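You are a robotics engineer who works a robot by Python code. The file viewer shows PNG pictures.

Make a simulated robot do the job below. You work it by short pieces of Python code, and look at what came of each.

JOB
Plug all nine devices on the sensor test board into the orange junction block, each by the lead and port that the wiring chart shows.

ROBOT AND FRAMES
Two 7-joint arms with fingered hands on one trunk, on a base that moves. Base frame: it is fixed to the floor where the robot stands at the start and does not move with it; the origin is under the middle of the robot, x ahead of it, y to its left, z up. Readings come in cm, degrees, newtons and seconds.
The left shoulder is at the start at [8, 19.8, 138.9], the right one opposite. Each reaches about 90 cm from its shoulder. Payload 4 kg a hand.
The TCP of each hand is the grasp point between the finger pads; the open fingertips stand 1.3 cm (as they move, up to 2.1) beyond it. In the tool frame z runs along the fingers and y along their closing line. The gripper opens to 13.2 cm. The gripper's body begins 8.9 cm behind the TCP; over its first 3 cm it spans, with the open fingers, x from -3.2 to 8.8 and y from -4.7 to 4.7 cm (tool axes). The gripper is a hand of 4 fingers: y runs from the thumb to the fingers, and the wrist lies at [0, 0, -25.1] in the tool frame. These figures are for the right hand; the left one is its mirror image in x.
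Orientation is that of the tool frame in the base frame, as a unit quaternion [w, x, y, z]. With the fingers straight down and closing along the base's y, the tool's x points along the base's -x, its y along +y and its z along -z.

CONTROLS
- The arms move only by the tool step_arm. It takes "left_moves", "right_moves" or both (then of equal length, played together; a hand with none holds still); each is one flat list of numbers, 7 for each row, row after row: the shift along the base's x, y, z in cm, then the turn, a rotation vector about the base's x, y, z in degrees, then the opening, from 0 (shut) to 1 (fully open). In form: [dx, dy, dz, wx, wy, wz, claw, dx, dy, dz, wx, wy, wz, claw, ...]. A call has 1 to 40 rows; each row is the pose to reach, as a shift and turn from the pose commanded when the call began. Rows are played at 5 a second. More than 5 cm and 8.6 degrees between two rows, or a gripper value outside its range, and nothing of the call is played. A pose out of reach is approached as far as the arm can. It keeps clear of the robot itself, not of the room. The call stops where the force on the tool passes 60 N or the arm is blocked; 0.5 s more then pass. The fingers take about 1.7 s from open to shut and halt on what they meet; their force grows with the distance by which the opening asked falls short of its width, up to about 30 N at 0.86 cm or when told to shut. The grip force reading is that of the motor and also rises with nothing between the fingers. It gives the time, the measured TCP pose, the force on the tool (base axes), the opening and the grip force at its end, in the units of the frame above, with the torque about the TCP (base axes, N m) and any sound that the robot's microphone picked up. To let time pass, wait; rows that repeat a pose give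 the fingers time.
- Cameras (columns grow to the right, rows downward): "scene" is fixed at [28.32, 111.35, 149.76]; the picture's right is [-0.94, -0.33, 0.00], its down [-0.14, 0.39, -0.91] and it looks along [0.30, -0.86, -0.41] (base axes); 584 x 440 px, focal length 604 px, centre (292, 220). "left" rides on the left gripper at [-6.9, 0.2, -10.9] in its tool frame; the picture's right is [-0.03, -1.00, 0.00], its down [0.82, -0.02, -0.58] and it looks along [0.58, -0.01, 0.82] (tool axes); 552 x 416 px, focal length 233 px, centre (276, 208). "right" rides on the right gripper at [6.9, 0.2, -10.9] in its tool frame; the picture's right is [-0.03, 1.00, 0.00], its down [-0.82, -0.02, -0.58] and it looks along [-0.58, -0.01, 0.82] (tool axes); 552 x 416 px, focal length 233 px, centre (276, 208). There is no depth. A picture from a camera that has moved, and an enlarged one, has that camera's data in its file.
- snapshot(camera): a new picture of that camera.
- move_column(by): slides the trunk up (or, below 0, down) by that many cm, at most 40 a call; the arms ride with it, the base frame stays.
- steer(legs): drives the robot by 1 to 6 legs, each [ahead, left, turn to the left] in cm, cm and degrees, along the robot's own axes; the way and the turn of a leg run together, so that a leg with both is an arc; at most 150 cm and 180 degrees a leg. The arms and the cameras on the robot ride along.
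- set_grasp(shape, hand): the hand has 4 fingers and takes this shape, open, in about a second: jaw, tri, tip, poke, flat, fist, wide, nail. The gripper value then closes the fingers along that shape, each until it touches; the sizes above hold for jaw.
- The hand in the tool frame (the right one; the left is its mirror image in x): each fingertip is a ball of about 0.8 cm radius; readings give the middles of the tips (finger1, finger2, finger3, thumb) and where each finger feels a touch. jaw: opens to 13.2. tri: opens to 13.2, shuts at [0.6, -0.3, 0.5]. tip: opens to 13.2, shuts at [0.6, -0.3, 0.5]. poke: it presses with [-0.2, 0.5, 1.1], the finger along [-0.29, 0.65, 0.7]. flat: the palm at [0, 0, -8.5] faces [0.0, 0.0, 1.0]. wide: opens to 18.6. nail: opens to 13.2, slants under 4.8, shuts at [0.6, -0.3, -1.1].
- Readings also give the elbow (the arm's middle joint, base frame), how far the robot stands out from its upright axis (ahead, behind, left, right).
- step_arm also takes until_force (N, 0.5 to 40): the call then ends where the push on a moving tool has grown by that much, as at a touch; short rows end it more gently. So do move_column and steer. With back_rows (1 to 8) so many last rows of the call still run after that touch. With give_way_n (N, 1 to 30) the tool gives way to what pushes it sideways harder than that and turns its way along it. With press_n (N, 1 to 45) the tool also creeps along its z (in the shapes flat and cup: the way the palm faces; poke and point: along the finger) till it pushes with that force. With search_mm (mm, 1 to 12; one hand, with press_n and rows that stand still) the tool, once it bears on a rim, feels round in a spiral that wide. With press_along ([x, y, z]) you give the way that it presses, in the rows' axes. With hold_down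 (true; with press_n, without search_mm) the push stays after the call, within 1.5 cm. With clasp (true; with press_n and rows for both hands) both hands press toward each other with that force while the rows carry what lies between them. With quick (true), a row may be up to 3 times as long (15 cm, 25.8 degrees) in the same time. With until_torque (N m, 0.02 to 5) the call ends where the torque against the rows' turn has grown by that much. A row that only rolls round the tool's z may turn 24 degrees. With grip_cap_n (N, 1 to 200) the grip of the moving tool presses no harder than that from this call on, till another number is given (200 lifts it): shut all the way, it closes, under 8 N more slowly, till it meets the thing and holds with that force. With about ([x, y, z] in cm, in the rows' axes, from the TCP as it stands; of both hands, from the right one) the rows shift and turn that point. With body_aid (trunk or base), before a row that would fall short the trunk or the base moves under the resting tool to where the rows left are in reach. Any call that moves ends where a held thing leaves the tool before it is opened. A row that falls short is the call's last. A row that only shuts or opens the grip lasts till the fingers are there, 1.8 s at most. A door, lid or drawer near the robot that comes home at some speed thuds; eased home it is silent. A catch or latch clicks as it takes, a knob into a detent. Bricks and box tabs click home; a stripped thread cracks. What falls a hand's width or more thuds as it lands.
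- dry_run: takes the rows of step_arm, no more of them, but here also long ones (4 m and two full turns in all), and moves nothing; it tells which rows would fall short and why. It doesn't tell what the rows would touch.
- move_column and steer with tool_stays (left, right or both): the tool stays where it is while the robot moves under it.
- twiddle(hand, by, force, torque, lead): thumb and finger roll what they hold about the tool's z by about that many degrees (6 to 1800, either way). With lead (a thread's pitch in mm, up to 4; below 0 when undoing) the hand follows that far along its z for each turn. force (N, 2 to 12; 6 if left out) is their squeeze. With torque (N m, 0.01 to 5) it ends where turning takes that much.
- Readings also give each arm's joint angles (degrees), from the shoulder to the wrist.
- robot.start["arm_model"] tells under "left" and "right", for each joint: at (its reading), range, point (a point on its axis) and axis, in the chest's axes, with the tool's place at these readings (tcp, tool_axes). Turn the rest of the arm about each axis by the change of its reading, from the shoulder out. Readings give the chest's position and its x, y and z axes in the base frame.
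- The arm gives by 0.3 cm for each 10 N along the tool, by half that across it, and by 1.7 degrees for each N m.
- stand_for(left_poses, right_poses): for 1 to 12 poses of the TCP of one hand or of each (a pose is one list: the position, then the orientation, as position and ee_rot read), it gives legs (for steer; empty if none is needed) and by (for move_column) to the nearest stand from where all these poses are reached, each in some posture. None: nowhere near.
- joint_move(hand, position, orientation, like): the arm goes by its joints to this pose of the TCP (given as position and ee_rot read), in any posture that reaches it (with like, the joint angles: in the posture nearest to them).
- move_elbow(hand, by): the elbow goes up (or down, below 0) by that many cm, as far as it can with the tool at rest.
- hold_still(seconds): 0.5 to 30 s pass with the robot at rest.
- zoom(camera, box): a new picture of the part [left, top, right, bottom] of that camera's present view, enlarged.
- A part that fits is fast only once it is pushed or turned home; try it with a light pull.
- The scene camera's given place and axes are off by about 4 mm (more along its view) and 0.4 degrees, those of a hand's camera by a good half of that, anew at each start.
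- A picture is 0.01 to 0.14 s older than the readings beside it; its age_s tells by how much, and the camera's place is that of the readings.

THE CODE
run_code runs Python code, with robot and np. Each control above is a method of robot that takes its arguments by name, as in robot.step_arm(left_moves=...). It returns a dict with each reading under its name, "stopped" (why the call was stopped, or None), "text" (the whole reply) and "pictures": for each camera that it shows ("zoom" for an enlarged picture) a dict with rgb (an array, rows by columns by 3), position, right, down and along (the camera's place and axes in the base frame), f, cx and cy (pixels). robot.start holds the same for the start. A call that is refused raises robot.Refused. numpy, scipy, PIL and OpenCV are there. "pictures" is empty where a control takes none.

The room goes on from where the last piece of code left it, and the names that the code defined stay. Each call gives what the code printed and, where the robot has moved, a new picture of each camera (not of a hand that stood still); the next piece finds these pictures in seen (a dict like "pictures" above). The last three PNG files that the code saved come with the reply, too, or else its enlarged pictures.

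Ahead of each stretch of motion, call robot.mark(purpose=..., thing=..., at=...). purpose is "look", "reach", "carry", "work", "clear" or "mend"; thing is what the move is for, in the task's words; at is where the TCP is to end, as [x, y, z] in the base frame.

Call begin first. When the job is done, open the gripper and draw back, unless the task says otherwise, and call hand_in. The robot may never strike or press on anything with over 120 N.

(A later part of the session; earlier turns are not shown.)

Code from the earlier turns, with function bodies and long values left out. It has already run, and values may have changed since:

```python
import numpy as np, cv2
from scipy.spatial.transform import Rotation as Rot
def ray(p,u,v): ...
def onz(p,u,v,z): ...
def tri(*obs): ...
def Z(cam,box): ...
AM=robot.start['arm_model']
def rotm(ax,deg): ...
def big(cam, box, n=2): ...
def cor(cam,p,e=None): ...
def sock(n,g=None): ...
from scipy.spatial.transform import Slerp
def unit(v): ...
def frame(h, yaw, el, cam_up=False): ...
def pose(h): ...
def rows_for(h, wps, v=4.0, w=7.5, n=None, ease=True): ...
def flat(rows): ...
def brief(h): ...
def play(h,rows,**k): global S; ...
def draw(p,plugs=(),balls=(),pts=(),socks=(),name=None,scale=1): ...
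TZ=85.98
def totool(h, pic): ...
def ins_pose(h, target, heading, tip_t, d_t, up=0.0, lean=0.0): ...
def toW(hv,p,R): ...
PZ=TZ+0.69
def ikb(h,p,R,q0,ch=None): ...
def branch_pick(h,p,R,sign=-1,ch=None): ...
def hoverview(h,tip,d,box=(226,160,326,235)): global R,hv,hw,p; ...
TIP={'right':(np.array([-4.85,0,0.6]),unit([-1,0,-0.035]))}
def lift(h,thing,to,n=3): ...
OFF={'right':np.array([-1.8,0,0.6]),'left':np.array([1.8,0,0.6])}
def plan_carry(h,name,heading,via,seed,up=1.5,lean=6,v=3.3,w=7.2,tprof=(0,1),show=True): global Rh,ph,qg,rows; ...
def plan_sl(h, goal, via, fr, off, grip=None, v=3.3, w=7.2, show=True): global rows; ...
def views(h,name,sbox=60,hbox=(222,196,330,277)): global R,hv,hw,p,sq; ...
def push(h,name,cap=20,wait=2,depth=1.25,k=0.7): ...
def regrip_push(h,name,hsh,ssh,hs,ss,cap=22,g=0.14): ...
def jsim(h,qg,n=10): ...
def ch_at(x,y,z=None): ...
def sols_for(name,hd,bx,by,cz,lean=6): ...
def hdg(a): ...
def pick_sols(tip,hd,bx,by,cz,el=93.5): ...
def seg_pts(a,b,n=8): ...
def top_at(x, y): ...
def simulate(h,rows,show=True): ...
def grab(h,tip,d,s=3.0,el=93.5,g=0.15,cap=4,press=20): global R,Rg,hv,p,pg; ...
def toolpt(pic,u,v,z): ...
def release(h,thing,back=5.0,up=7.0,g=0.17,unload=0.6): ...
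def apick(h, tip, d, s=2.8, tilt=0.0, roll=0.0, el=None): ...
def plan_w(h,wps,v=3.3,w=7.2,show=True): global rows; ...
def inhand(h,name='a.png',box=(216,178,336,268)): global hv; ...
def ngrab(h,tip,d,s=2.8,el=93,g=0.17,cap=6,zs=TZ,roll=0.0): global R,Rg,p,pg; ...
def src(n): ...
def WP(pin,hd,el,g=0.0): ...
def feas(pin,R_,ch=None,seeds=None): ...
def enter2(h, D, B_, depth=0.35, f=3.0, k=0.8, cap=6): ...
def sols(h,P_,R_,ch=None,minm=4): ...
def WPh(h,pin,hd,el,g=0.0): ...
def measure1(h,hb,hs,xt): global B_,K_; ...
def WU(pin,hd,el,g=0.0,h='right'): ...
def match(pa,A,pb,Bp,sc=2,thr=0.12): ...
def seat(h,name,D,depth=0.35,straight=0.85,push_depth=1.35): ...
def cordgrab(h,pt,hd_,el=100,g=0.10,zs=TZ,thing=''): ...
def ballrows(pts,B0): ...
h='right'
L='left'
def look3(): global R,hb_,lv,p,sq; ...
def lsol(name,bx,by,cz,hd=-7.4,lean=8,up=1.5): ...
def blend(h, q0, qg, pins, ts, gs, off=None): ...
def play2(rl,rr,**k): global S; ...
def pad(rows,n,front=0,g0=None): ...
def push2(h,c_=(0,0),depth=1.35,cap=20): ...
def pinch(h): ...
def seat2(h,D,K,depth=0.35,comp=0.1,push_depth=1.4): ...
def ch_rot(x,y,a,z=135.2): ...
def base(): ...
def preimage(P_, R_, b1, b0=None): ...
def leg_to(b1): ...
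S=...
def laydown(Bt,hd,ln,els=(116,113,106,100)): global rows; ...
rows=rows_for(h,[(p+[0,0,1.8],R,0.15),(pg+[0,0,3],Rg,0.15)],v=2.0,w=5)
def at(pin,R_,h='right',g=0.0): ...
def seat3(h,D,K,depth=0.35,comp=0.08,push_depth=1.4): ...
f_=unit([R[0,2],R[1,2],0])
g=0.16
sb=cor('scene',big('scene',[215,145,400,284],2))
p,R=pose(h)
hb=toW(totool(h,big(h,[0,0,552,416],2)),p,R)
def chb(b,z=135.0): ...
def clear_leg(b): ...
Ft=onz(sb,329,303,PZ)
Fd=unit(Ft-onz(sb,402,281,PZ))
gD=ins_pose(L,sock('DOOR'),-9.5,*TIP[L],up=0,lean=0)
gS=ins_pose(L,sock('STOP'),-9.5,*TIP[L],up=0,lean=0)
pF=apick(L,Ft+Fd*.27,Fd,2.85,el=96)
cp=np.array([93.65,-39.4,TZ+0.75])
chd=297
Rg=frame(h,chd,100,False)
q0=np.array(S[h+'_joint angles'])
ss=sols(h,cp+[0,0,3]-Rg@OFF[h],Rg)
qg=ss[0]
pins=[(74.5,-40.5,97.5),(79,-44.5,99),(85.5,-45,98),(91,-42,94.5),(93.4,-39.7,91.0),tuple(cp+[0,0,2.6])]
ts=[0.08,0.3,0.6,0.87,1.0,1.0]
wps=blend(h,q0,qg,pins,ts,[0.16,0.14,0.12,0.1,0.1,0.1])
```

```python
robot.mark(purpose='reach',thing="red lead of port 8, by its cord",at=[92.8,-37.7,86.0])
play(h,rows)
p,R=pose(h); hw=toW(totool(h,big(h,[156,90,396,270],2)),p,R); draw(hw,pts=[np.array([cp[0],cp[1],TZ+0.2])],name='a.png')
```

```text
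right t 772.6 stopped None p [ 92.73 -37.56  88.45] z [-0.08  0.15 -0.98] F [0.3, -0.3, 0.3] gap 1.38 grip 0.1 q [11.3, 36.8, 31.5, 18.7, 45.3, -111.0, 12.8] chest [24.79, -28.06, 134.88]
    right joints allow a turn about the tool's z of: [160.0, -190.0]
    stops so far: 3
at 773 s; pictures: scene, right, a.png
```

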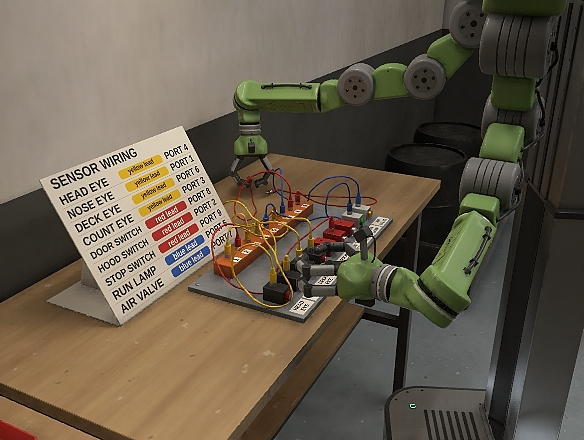

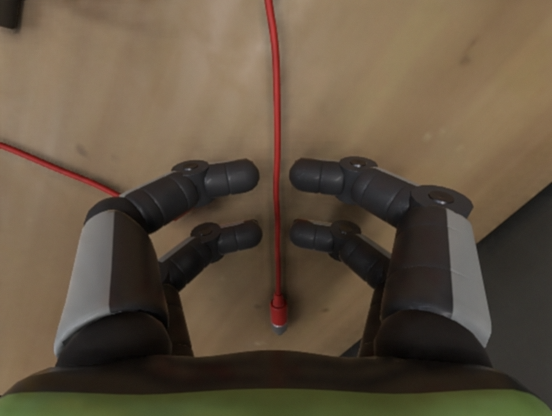

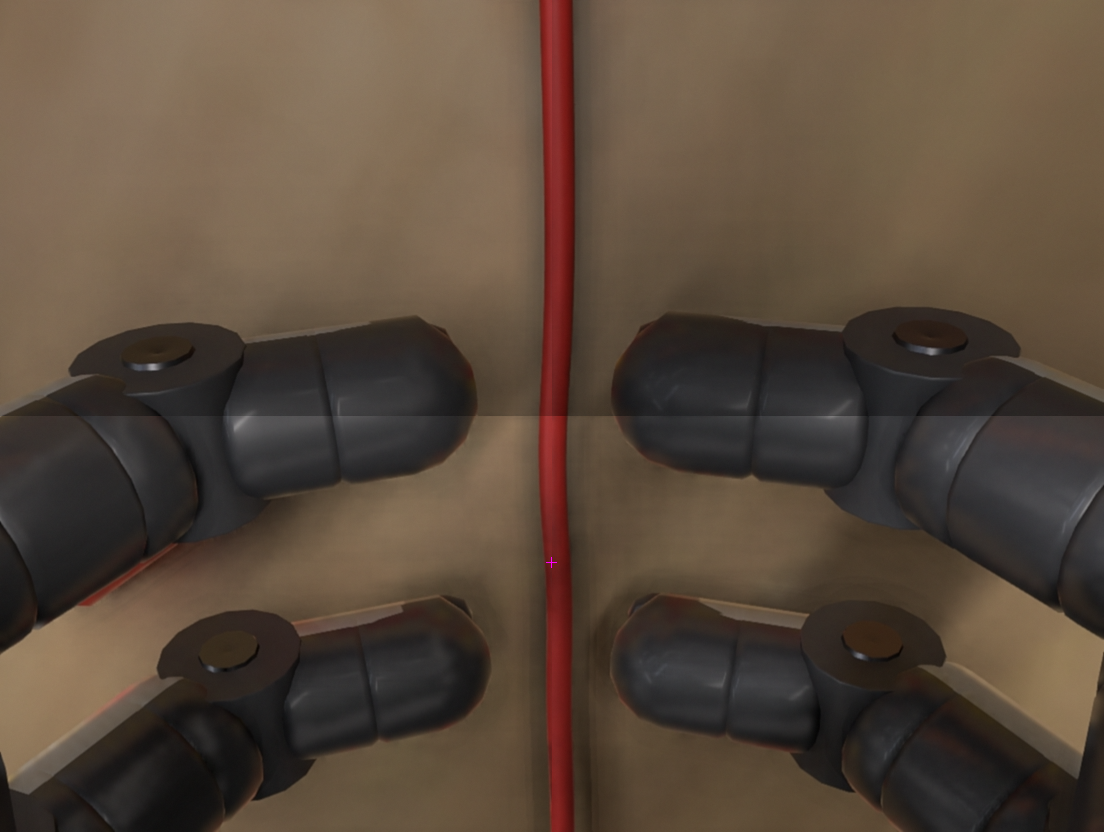

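```python
hf=toW(totool(h,seen['right']),p,R); bt=onz(hf,279,293,PZ); c2=onz(hw,557,562,TZ+0.2); print(bt,c2,np.linalg.norm(bt-c2))
pg=np.array([c2[0],c2[1],TZ+0.75])-Rg@OFF[h]
play(h,rows_for(h,[(pg+[0,0,0.45],Rg,0.1)],v=1.2,ease=False))
if abs(S[h+'_ft_force'][2])<4 and not S['stopped']:
    play(h,[[0,0,0,0,0,0,0.1]]*2+[[0,0,0,0,0,0,0.0]]*6,press_n=3,press_along=[0,0,-1],grip_cap_n=8); print(pose(h)[0]-pg,S[h+'_fingertips'])
    robot.mark(purpose='carry',thing='red lead of port 8 to the DOOR SWITCH',at=[70,-17,113])
    play(h,[[0,0,z,0,0,0,0] for z in (0.8,1.7,2.7)])
    p,R=pose(h); hw=toW(totool(h,big(h,[156,130,396,350],2)),p,R); draw(hw,name='a.png')
```

```text
[ 96.84 -45.44  86.67] [ 93.72 -39.35  86.18] 6.854633097178989
right t 773.4 stopped None p [ 92.77 -37.54  86.45] z [-0.08  0.15 -0.98] F [0.4, 1.0, 0.8] gap 1.38 grip 0.1 q [11.4, 39.8, 25.5, 18.4, 43.0, -106.4, 9.8] chest [24.81, -28.05, 134.87]
    right joints allow a turn about the tool's z of: [160.0, -180.0]
    stops so far: 3
right t 775.6 stopped None p [ 92.67 -37.49  86.07] z [-0.08  0.15 -0.99] F [0.6, 0.2, 2.6] gap 0.01 grip 7.9 q [11.3, 39.9, 24.8, 18.6, 42.5, -105.4, 9.4] chest [24.57, -28.08, 134.95]
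    right_touch: [-, -, [-2.28, -0.54, -0.27], -]
    right joints allow a turn about the tool's z of: [160.0, -180.0]
    stops so far: 3
[-0.16  0.12  0.11] [[1.82, 0.44, -1.1], [-1.8, 0.73, -1.07], [-1.83, -0.74, -0.95], [1.77, -0.56, -1.17]]
right t 776.7 stopped None p [ 92.76 -37.57  88.64] z [-0.08  0.15 -0.99] F [0.3, 0.1, 0.5] gap 0.01 grip 8.2 q [11.4, 37.8, 30.9, 18.0, 45.0, -110.4, 12.3] chest [24.61, -28.09, 134.94]
    right joints allow a turn about the tool's z of: [160.0, -190.0]
    stops so far: 3
at 777 s; pictures: scene, right, a.png
```

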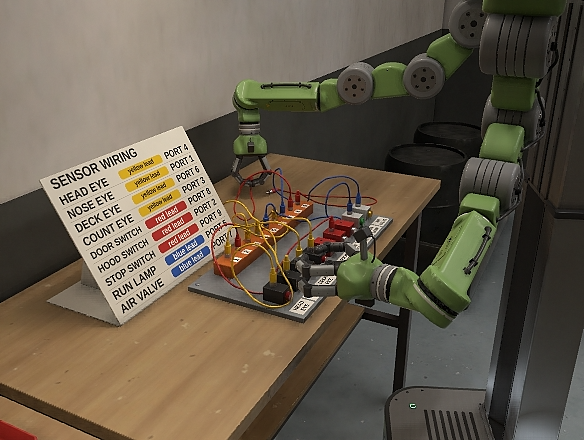

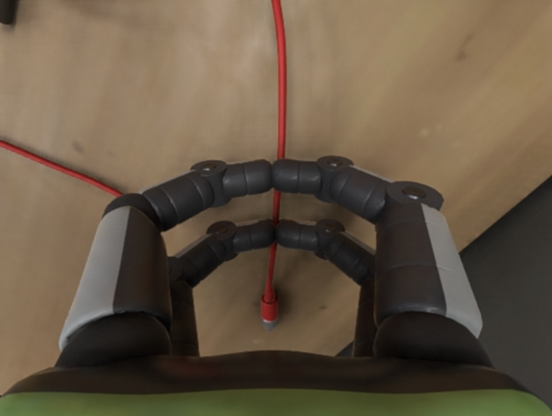

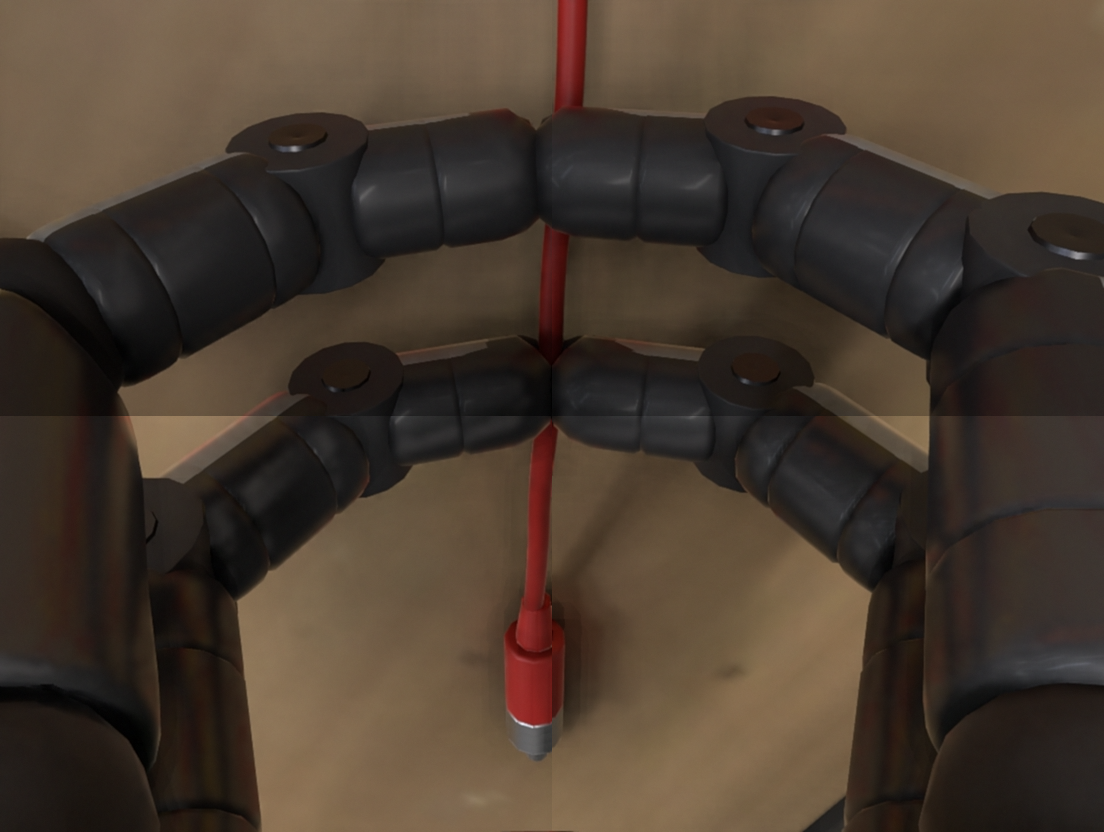

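```python
def arc_leg(b0,b1):
    th=np.radians(b1[2]-b0[2]); a=np.radians(b0[2])+th/2; d=(np.array(b1[:2])-b0[:2])/np.sinc(th/2/np.pi)
    return [float(d[0]*np.cos(a)+d[1]*np.sin(a)),float(-d[0]*np.sin(a)+d[1]*np.cos(a)),float(b1[2]-b0[2])]
def arc_path(b0,leg,n=10):
    out=[]
    for t in np.linspace(0,1,n+1):
        th=np.radians(leg[2])*t; a=np.radians(b0[2])+th/2; d=np.array(leg[:2])*t*np.sinc(th/2/np.pi)
        out.append(np.array([b0[0]+d[0]*np.cos(a)-d[1]*np.sin(a),b0[1]+d[0]*np.sin(a)+d[1]*np.cos(a),b0[2]+leg[2]*t]))
    return out
bF=base(); bG=np.array([16.5,-51,-11.])
for bM in ([16,-36,5],[15,-38,0],[17,-35,0],[14,-40,5]):
    bM=np.array(bM,float); path=arc_path(bF,arc_leg(bF,bM))+arc_path(bM,arc_leg(bM,bG)); print(bM,[round(clear_leg(b),1) for b in path[::2]])
print('single',[round(clear_leg(b),1) for b in arc_path(bF,arc_leg(bF,bG))])
bM=np.array([16,-36,3.]); path=arc_path(bF,arc_leg(bF,bM),3)+arc_path(bM,arc_leg(bM,bG),3)[1:]
for pin,hd in (((82,-27,115.5),55),((84,-28,115.5),55),((82,-27,115.5),62)):
    w_=WPh(h,pin,hd,28); print(pin,hd,'wrist',np.round(w_[0]-25.1*w_[1][:,2]))
    for b in path[::2]: print('   ',np.round(b),[np.round(q).astype(int).tolist() for q in sols(h,w_[0],w_[1],chb(b))][:2])
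for hd in (-40,-50):
  for back in (0,7):
    f_=np.array([np.cos(np.radians(hd)),np.sin(np.radians(hd)),0]); w_=WPh(L,np.array([83,-26,106.7])-f_*back,hd,7)
    print('L',hd,back,[np.round(q).astype(int).tolist() for q in sols(L,w_[0],w_[1],chb(bG))][:2], np.round(preimage(w_[0],w_[1],bG)[0]))
for z in (135,128,122): print('pickF',z,[np.round(q).astype(int).tolist() for q in sols(L,pF[0],pF[1],chb(bG,z))][:2],'DOOR',[np.round(q).astype(int).tolist() for q in sols(L,gD[0],gD[1],chb(bG,z))][:2])
```

```text
[ 16. -36.   5.] [np.float64(12.9), np.float64(11.1), np.float64(9.4), np.float64(8.1), np.float64(7.5), np.float64(7.5), np.float64(6.4), np.float64(4.9), np.float64(4.8), np.float64(5.4), np.float64(5.8)]
[ 15. -38.   0.] [np.float64(12.9), np.float64(10.4), np.float64(8.1), np.float64(6.7), np.float64(6.5), np.float64(7.5), np.float64(6.8), np.float64(6.2), np.float64(6.2), np.float64(6.2), np.float64(6.0)]
[ 17. -35.   0.] [np.float64(12.9), np.float64(11.0), np.float64(9.1), np.float64(7.7), np.float64(7.2), np.float64(7.5), np.float64(6.5), np.float64(5.3), np.float64(5.2), np.float64(5.6), np.float64(5.9)]
[ 14. -40.   5.] [np.float64(12.9), np.float64(10.4), np.float64(8.1), np.float64(6.6), np.float64(6.1), np.float64(6.8), np.float64(6.2), np.float64(5.6), np.float64(5.8), np.float64(6.0), np.float64(6.0)]
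single [np.float64(12.9), np.float64(9.9), np.float64(6.9), np.float64(4.1), np.float64(1.8), np.float64(0.3), np.float64(0.3), np.float64(1.5), np.float64(3.1), np.float64(4.6), np.float64(5.9)]
(82, -27, 115.5) 55 wrist [ 70. -44. 128.]
    [ 25. -28.  15.] [[12, -37, 91, 69, 74, -94, 76], [12, -17, 59, 93, 78, -106, 90]]
    [ 19. -34.   7.] [[-5, -10, 78, 53, 64, -86, 77], [-5, 3, 51, 77, 67, -95, 87]]
    [ 17. -41.  -2.] [[-22, 12, 63, 41, 55, -76, 77]]
    [ 16. -51. -11.] [[-40, 37, 43, 28, 45, -61, 75]]
(84, -28, 115.5) 55 wrist [ 72. -45. 128.]
    [ 25. -28.  15.] [[14, -32, 90, 64, 75, -95, 75], [14, -12, 58, 90, 79, -106, 89]]
    [ 19. -34.   7.] [[-3, -5, 75, 50, 66, -86, 75], [-3, 7, 49, 74, 68, -95, 85]]
    [ 17. -41.  -2.] [[-20, 17, 60, 38, 57, -75, 74]]
    [ 16. -51. -11.] [[-39, 41, 39, 26, 48, -60, 72]]
(82, -27, 115.5) 62 wrist [ 72. -45. 128.]
    [ 25. -28.  15.] [[14, -19, 68, 82, 86, -109, 84]]
    [ 19. -34.   7.] [[-3, -5, 77, 48, 73, -91, 72], [-3, 7, 49, 73, 76, -100, 82]]
    [ 17. -41.  -2.] [[-20, 16, 61, 37, 64, -80, 70]]
    [ 16. -51. -11.] [[-38, 41, 40, 25, 55, -65, 66]]
L -40 0 [[42, -12, 66, 41, 105, -86, 34], [42, -2, 40, 67, 104, -88, 43]] [ 75.  23. 108.]
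L -40 7 [[51, -19, 75, 38, 112, -97, 35], [51, -7, 45, 67, 111, -99, 46]] [ 68.  24. 108.]
L -50 0 [[43, -1, 65, 27, 113, -99, 33], [43, 7, 39, 55, 113, -101, 43]] [ 75.  23. 108.]
L -50 7 [[52, -3, 71, 21, 119, -110, 35], [52, 4, 43, 53, 120, -112, 47]] [ 69.  25. 108.]
pickF 135 [] DOOR [[79, -33, 61, 54, 106, -91, 21], [79, -22, 35, 76, 105, -93, 29]]
pickF 128 [[3, 50, 19, 20, 42, -112, 14]] DOOR [[79, -41, 73, 59, 105, -93, 31], [79, -27, 44, 83, 104, -96, 42]]
pickF 122 [[3, 48, 29, 20, 48, -123, 22]] DOOR [[79, -46, 83, 62, 104, -96, 40], [79, -29, 52, 86, 104, -99, 52]]
at 777 s; pictures: none, as the robot has not moved
```

```python
bM=np.array([15.5,-37,1.]); Hp=np.array([84,-28,115.5]); wH=WPh(h,Hp,62,28)
q0=np.array(S[h+'_joint angles']); ss=sols(h,wH[0],wH[1]); print([np.round(q).tolist() for q in ss]); qg=ss[-1]
pins=[(94.2,-40.5,94),(94.2,-40.8,100.5),(92.5,-38.5,108),(88.5,-33.5,113.5),tuple(Hp)]
ts=[0.12,0.32,0.58,0.83,1.0]
wps=blend(h,q0,qg,pins,ts,[0]*5); wps[-1]=wH
for w_ in wps: print(np.round(w_[0],1),'z',np.round(w_[1][:,2],2),'x',np.round(w_[1][:,0],2))
print(plan_w(h,wps,v=2.0,w=6)); rr=rows.copy()
LH=-52; fL=np.array([np.cos(np.radians(LH)),np.sin(np.radians(LH)),0])
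wL=WPh(L,np.array([83.5,-28.7,106.7])-fL*8,LH,7,0.19); PL,RL=preimage(wL[0],wL[1],bG); print(PL,RL[:,2])
rl=rows_for(L,[(pose(L)[0]*0.6+PL*0.4+[0,0,2],Slerp([0,1],Rot.from_matrix([pose(L)[1],RL]))(0.4).as_matrix(),0.18),(PL,RL,0.19)],n=len(rr)); print(simulate(L,rl),len(rl),len(rr))
print(robot.dry_run(left_moves=flat(rl),right_moves=flat(rr))['text'].split('\n')[0])
```

```text
[[17.0, -14.0, 67.0, 77.0, 88.0, -110.0, 82.0]]
[ 93.7 -38.6  93.3] z [ 0.04  0.24 -0.97] x [-0.29  0.93  0.22]
[ 94.4 -38.7 100.2] z [ 0.31  0.37 -0.88] x [-0.09  0.93  0.36]
[ 93.1 -36.5 108.3] z [ 0.48  0.51 -0.71] x [0.05 0.79 0.61]
[ 89.3 -31.7 114.3] z [ 0.5   0.67 -0.56] x [0.14 0.57 0.81]
[ 84.9 -26.4 116.6] z [ 0.41  0.78 -0.47] x [0.22 0.41 0.88]
3 [ 93.7 -38.5  92.8] wrist [ 93. -44. 117.] elb [ 62. -45. 119.] [  14   28   44   21   51 -113   21] 
6 [ 94.3 -38.7  98.5] wrist [ 88. -47. 121.] elb [ 58. -46. 117.] [  18   12   61   31   56 -110   30] 
9 [ 94.  -38.  104.3] wrist [ 84. -49. 124.] elb [ 55. -47. 117.] [  20    1   72   38   63 -107   39] 
12 [ 92.7 -35.9 109.6] wrist [ 81. -50. 127.] elb [ 52. -47. 117.] [  21   -8   80   44   69 -104   49] 
15 [ 89.8 -32.4 113.8] wrist [ 77. -49. 128.] elb [ 49. -46. 117.] [  20  -17   87   49   76 -102   58] 
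18 [ 86.4 -28.3 116.1] wrist [ 75. -47. 129.] elb [ 47. -46. 117.] [  18  -25   92   52   82 -102   67] 
20 [ 84.9 -26.4 116.6] wrist [ 74. -46. 128.] elb [ 46. -45. 116.] [  17  -28   93   54   84 -101   70] 
20 rows every row is in reach
True
[ 69.38  23.79 108.35] [ 0.89 -0.44 -0.12]
3 [ 58.2  21.4 101.4] wrist [ 35.  30. 104.] elb [ 29.   1. 111.] [  63  -24   71   37  125 -121   35] 
6 [ 59.8  21.8 103.4] wrist [ 37.  31. 106.] elb [ 29.   2. 111.] [  61  -22   73   37  124 -119   37] 
9 [ 61.7  22.2 105. ] wrist [ 39.  32. 108.] elb [ 30.   3. 112.] [  58  -20   73   36  123 -117   38] 
12 [ 63.7  22.6 106.2] wrist [ 41.  33. 109.] elb [ 31.   4. 112.] [  56  -16   72   35  122 -115   39] 
15 [ 65.9  23.1 107.3] wrist [ 43.  33. 110.] elb [ 32.   5. 113.] [  53  -12   71   33  121 -114   39] 
18 [ 68.4  23.6 108.1] wrist [ 46.  34. 111.] elb [ 33.   7. 114.] [  50   -6   68   30  119 -111   38] 
20 [ 69.4  23.8 108.4] wrist [ 47.  35. 111.] elb [ 34.   7. 114.] [  49   -3   67   29  119 -111   38] 
True 20 20
every row is in reach
at 777 s; pictures: scene
```

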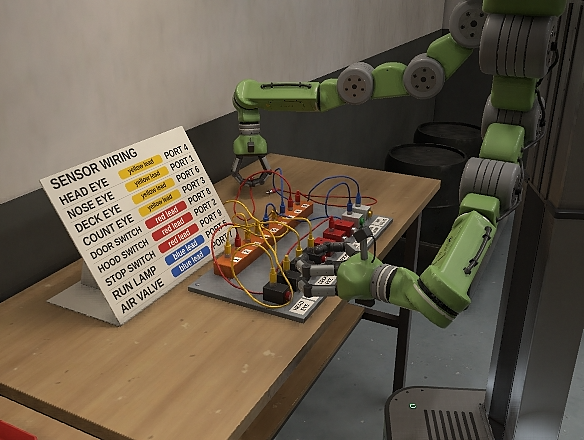

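```python
robot.mark(purpose='carry',thing='red lead of port 8 to the DOOR SWITCH',at=[84.9,-26.4,116.6])
play2(rl,rr)
sb=cor('scene',big('scene',[190,70,400,290],2)); draw(sb,name='b.png')
```

```text
left t 782.1 stopped None p [ 69.34  23.68 108.28] z [ 0.89 -0.44 -0.12] F [-0.8, -0.4, 1.0] gap 2.45 grip 0.0 q [49.6, -3.7, 66.4, 30.0, 119.2, -111.0, 38.6] chest [24.54, -28.06, 134.94]
    left joints allow a turn about the tool's z of: [220.0, -140.0]
    right joints allow a turn about the tool's z of: [100.0, -270.0]
    stops so far: 3
right t 782.1 stopped None p [ 84.83 -26.54 116.62] z [ 0.41  0.78 -0.47] F [0.3, -0.1, -0.4] gap 0.01 grip 7.8 q [16.5, -29.5, 95.8, 52.6, 83.5, -100.2, 68.3] chest [24.54, -28.06, 134.94]
    left joints allow a turn about the tool's z of: [220.0, -140.0]
    right joints allow a turn about the tool's z of: [100.0, -270.0]
    stops so far: 3
at 782 s; pictures: scene, right, left, b.png
```

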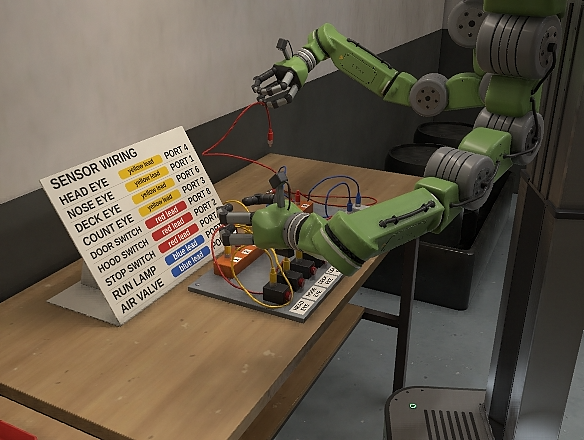

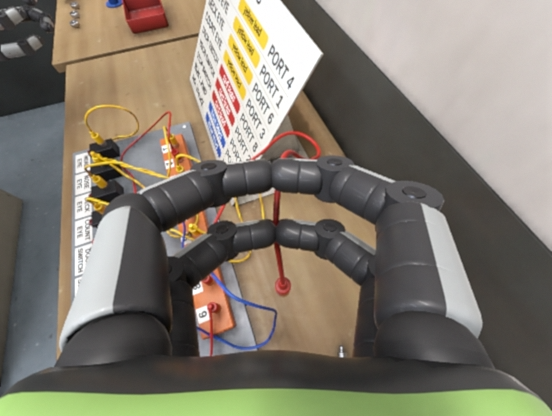

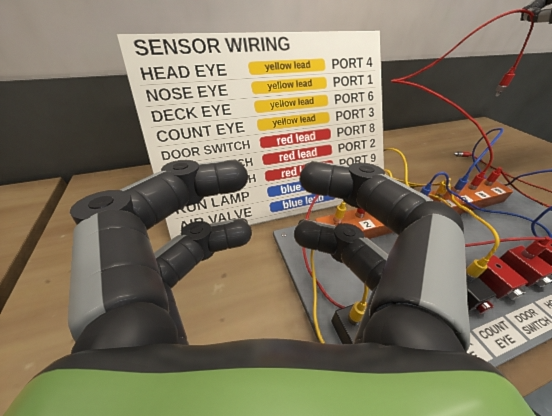

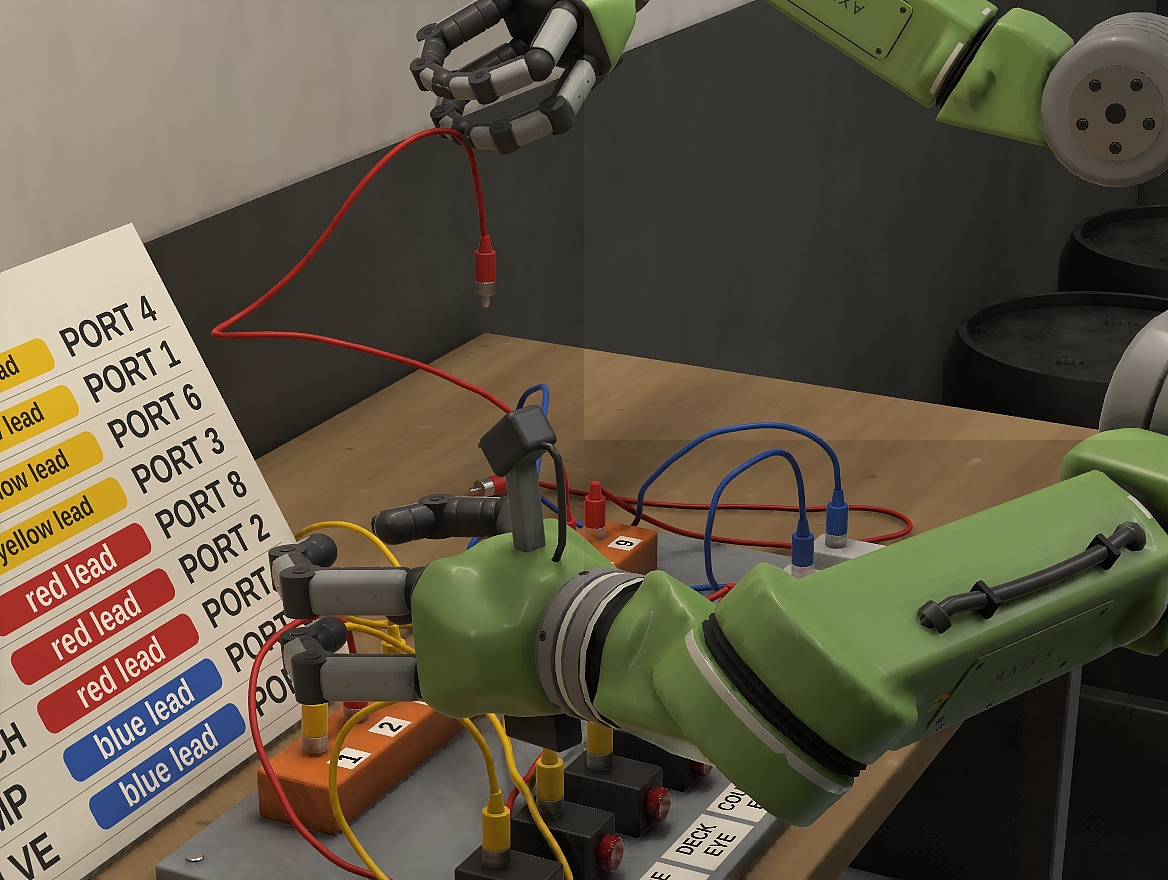

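```python
pl_,Rl=pose(L); lb=toW(totool(L,big(L,[340,0,552,200],2)),pl_,Rl); draw(lb,name='a.png')
p,R=pose(h); hb=toW(totool(h,big(h,[156,90,396,330],2)),p,R); draw(hb,name='c.png')
```

```text
at 783 s; pictures: a.png, c.png
```

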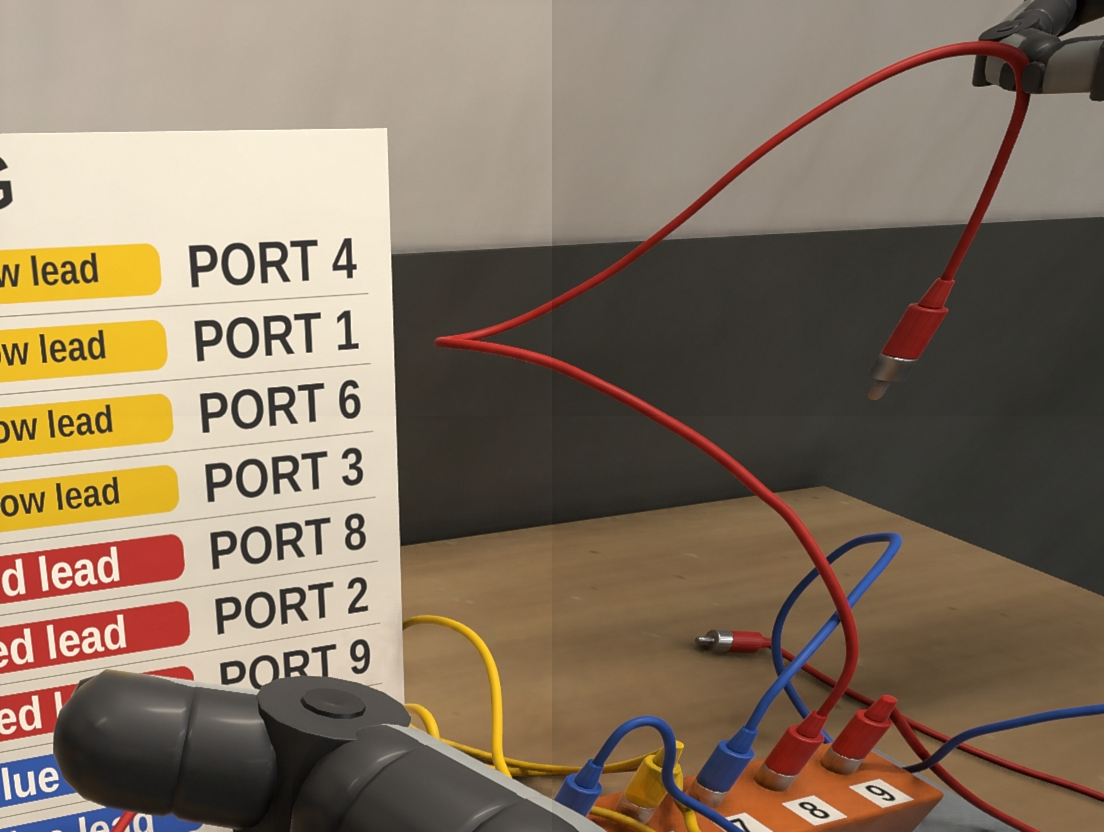

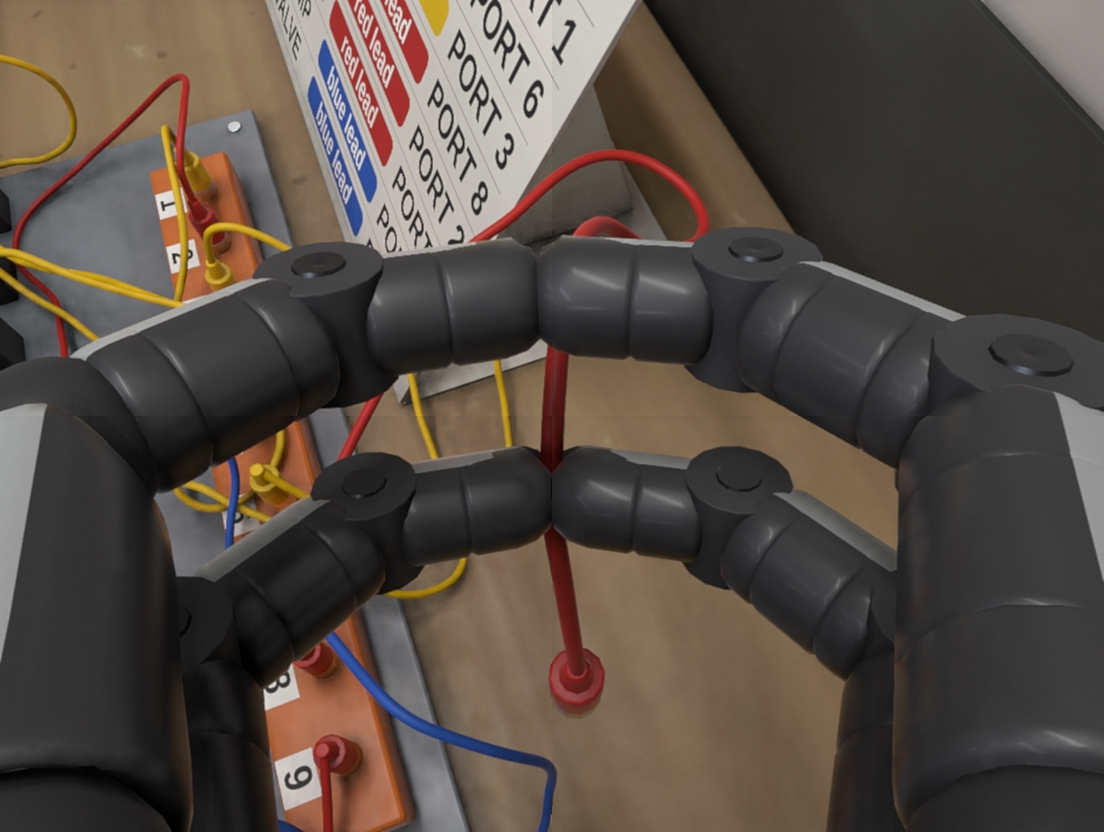

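```python
print('tip',tri((lb,877,392),(sb,486,302)),'boot',tri((lb,946,281),(sb,485,236),(hb,577,672)))
match(lb,[(960,48),(870,80),(790,130),(700,200),(610,272),(520,320),(440,342),(520,354),(600,385),(700,440),(790,515),(835,590),(853,650)],sb,[(450,131),(430,131),(400,147),(360,187),(320,245),(280,290),(240,318),(214,332),(250,335),(300,337),(350,346),(410,362),(460,383),(505,408),(545,440),(565,470)],sc=1,thr=0.25)
print([np.round(onz(hb,*uv,103.5),1) for uv in [(480,240),(545,182),(610,155),(670,175),(702,225)]])
```

```text
tip (array([ 84.03, -30.53, 103.68]), [0.04, 0.04]) boot (array([ 83.71, -29.76, 108.26]), [0.06, 0.05, 0.02])
(960, 48) [[86.0, -25.8, 115.6], [86.0, -25.6, 115.6], [62.9, 22.4, 116.6]]
(870, 80) [[87.4, -23.7, 114.6], [63.5, 21.7, 116.5]]
(790, 130) [[88.9, -22.8, 113.0], [88.8, -22.4, 113.0], [64.8, 20.0, 116.1]]
(700, 200) [[90.5, -21.7, 110.5], [67.2, 16.7, 115.3]]
(610, 272) [[92.9, -21.5, 107.4], [73.2, 8.5, 113.0]]
(520, 320) [[95.7, -20.1, 104.9], [85.4, -6.2, 108.4], [55.5, 34.3, 118.4]]
(440, 342) [[55.7, 33.6, 118.3]]
(520, 354) [[101.2, -28.8, 101.2], [92.8, -17.1, 104.4], [55.3, 34.8, 118.7]]
(600, 385) [[113.6, -57.5, 93.2], [114.3, -58.3, 92.8], [89.7, -19.1, 103.7]]
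(700, 440) [[220.8, -285.2, 25.4], [85.1, -20.4, 102.6]]
(790, 515) [[-11.1, 200.2, 172.2], [79.4, -18.2, 101.8]]
(835, 590) [[79.7, -27.2, 96.6]]
(853, 650) [[76.8, -24.5, 95.7]]
[array([ 88.6, -13.8, 103.5]), array([ 92. , -12.5, 103.5]), array([ 95. , -12.5, 103.5]), array([ 96.5, -14.6, 103.5]), array([ 96.2, -17.2, 103.5])]
at 783 s; pictures: none, as the robot has not moved
```

```python
legs=[arc_leg(base(),bM),arc_leg(bM,bG)]; print(legs)
robot.mark(purpose='reach',thing='hanging red plug, with the left hand',at=[79.4,-23.4,108.4])
S=robot.steer(legs=legs,tool_stays='right'); brief(h); brief(L); print(base())
sb=cor('scene',big('scene',[190,70,400,290],2)); draw(sb,name='b.png')
```

```text
[[-10.38913961355182, -7.261810525278301, -13.8], [2.2204311640042054, -13.884933675387884, -12.0]]
right t 789.9 stopped None p [ 84.71 -25.84 116.58] z [ 0.42  0.78 -0.47] F [1.1, 0.2, 0.5] gap 0.01 grip 8.2 q [-36.6, 45.6, 41.1, 15.0, 57.7, -61.8, 59.3] chest [16.52, -50.35, 134.95]
    stops so far: 3
left t 789.9 stopped None p [ 79.28 -23.47 108.32] z [ 0.61 -0.78 -0.12] F [0.5, 1.1, -0.6] gap 2.45 grip 0.0 q [49.6, -4.1, 66.6, 30.3, 119.2, -111.1, 38.7] chest [16.52, -50.35, 134.95]
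    stops so far: 3
[ 16.14 -50.59 -10.9 ]
at 790 s; pictures: scene, right, left, b.png
```

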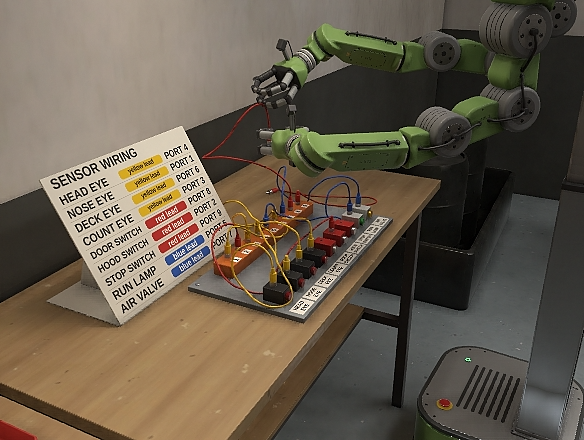

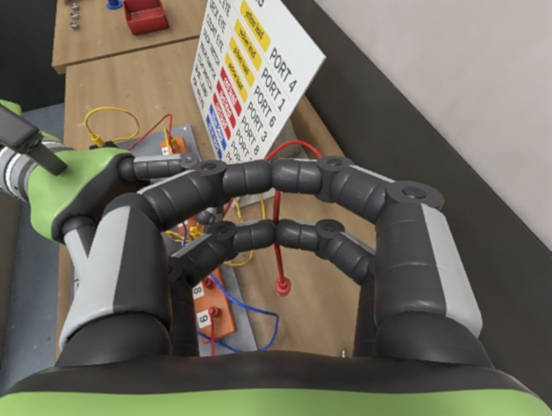

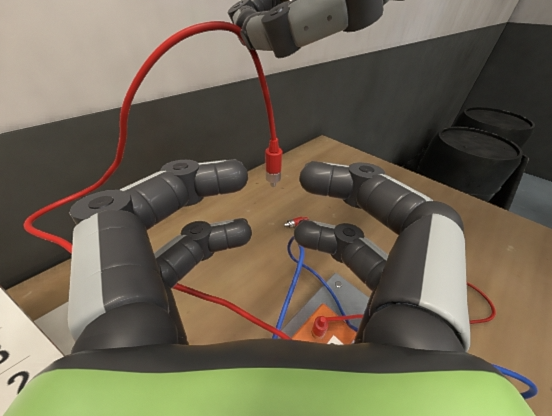

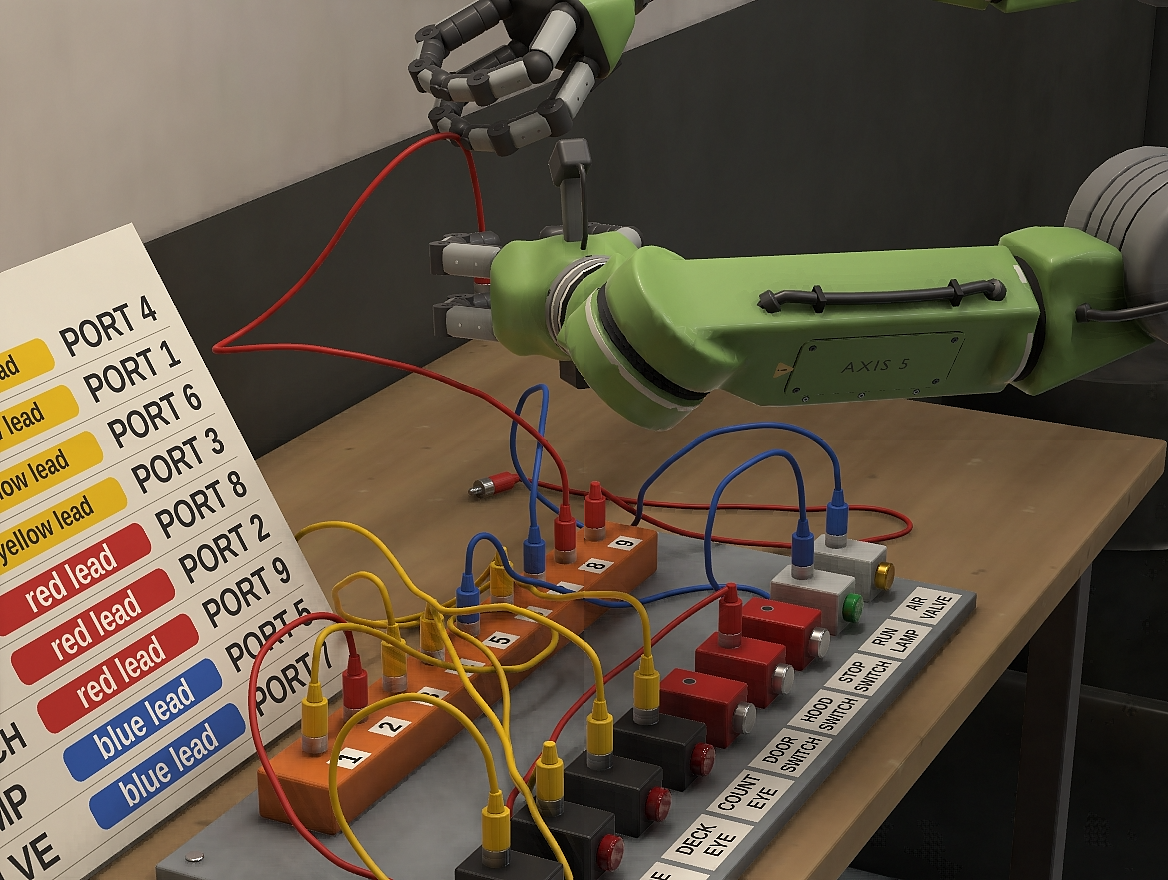

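```python
pl_,Rl=pose(L); lw=toW(totool(L,Z(L,[224,125,324,200])),pl_,Rl); draw(lw,name='a.png',scale=2)
p,R=pose(h); hw=toW(totool(h,Z(h,[233,240,333,315])),p,R); draw(hw,name='c.png',scale=2)
```

```text
at 791 s; pictures: a.png, c.png
```

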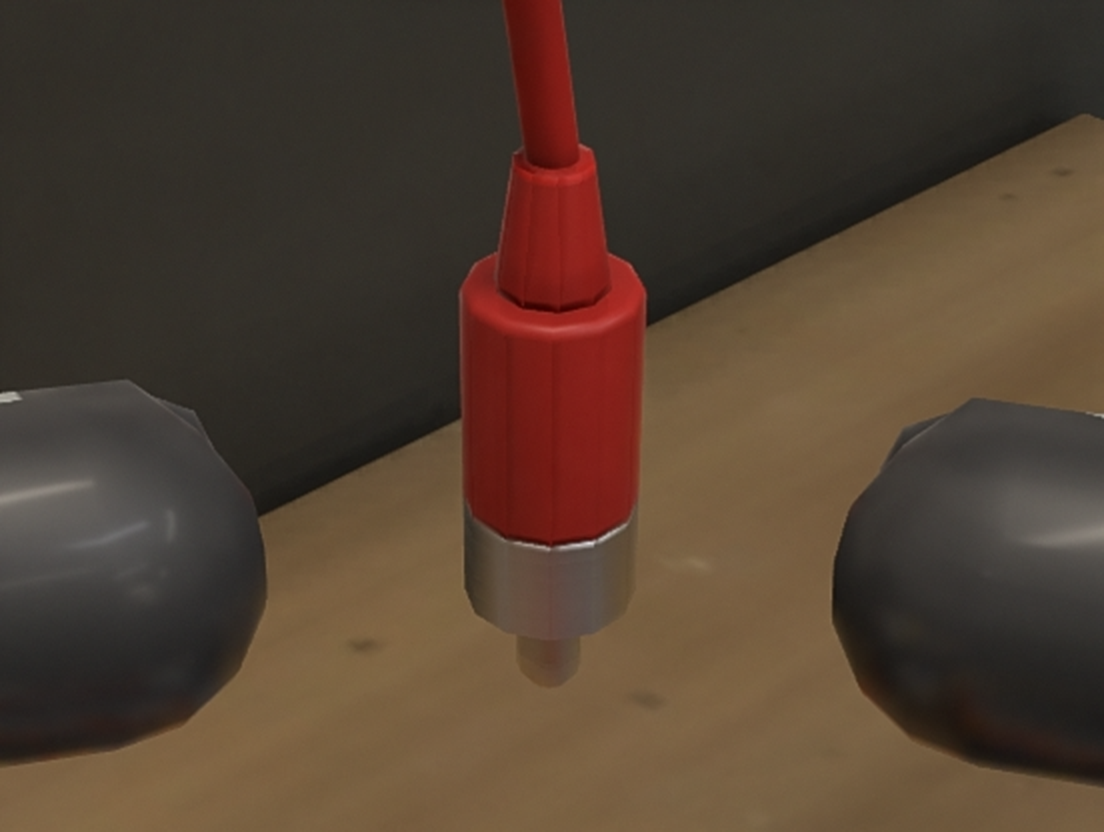

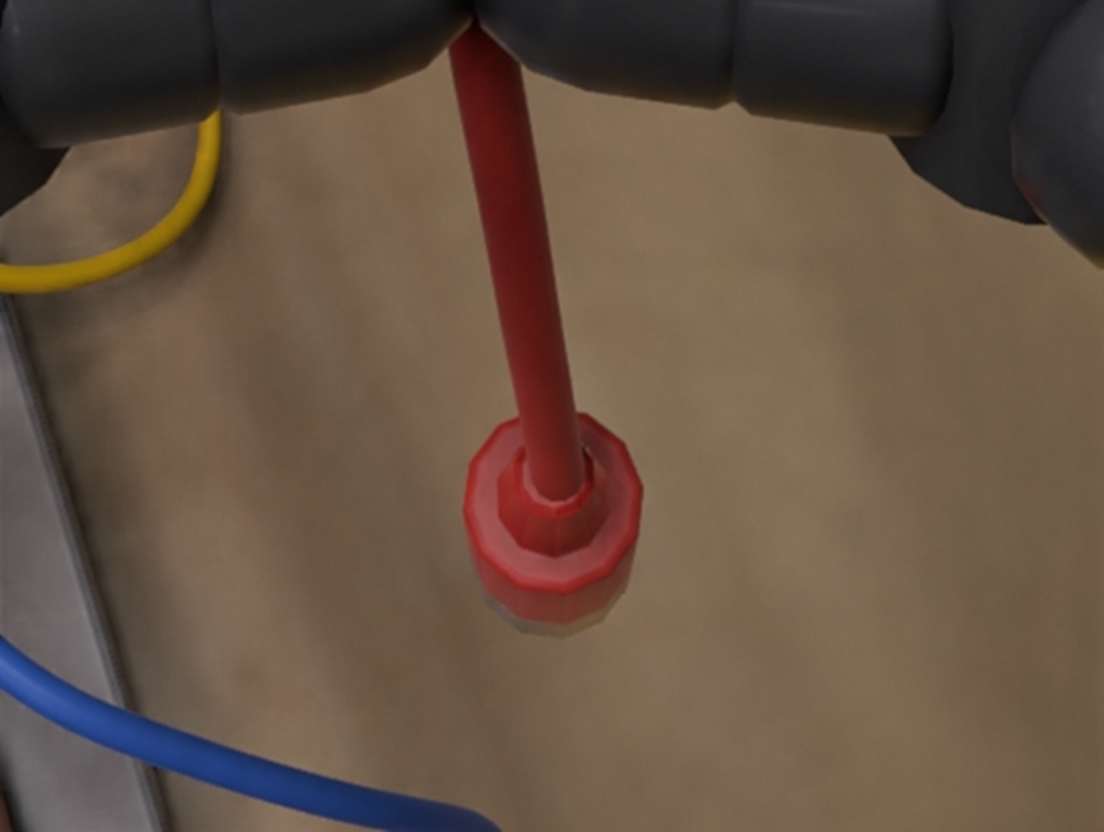

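```python
b1,e1=tri((lw,553/2,160/2),(hw,555/2,478/2)); b2,e2=tri((lw,553/2,293/2),(hw,553/2,501/2)); b3,e3=tri((lw,549/2,587/2),(hw,556/2,563/2))
print(b1,e1,b2,e2,b3,e3,np.linalg.norm(b1-b3)); dP=unit(b3-b1); tP=b3+dP*1.0; print(dP,tP)
# use the left camera's own rays for the side position
def onray(pic,u,v,X): o,dv=ray(pic,u/2,v/2); return o+dv*((X-o)@dv)
a1=onray(lw,553,160,b1); a3=onray(lw,549,587,b3); dP=unit(a3-a1); tP=a3+dP*1.0
print('in left tool',Rl.T@(tP-pl_),Rl.T@dP,'pinch pt',tP-dP*2.9)
draw(lw,plugs=[(tP,dP)],name='a.png',scale=2)
```

```text
[ 83.63 -29.02 108.35] [0.0, 0.0] [ 83.63 -29.03 107.29] [0.0, 0.0] [ 83.67 -29.14 104.56] [0.02, 0.02] 3.7958942052663858
[ 0.01 -0.03 -1.  ] [ 83.68 -29.17 103.56]
in left tool [3.86 0.02 7.72] [ 0.99 -0.01  0.15] pinch pt [ 83.66 -29.07 106.46]
at 791 s; pictures: a.png
```

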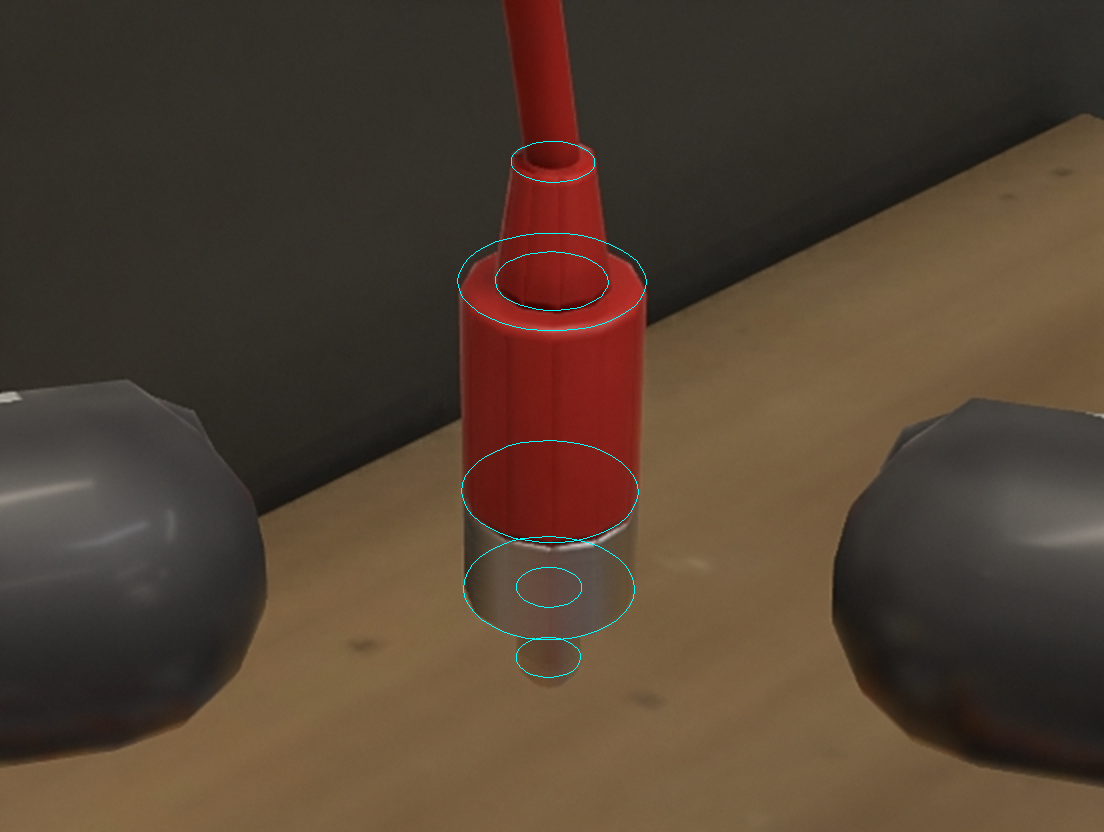

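```python
RLg=frame(L,LH,7,True); PLg=(tP-dP*2.92)-RLg@np.array([1.8,0,-1.05])
robot.mark(purpose='reach',thing='hanging red plug, with the left hand',at=list(map(float,PLg)))
if plan_w(L,[(PLg,RLg,0.19)],v=1.7,show=False):
    play(L,np.vstack([rows,rows[-1:]]))
    pl_,Rl=pose(L); lv=totool(L,Z(L,[206,160,346,292])); lw=toW(lv,pl_,Rl); draw(lw,plugs=[(tP,dP)],name='a.png',scale=2)
    print(Rl.T@(tP-dP*2.92-pl_))
```

```text
7 rows every row is in reach
left t 793.2 stopped None p [ 84.53 -30.12 108.14] z [ 0.61 -0.78 -0.12] F [-0.2, 0.2, 0.1] gap 2.45 grip 0.2 q [39.3, -1.9, 63.7, 31.2, 112.0, -97.1, 33.7] chest [16.56, -50.32, 134.95]
    left joints allow a turn about the tool's z of: [220.0, -150.0]
    stops so far: 3
[ 1.82 -0.04 -1.15]
at 793 s; pictures: scene, left, a.png
```

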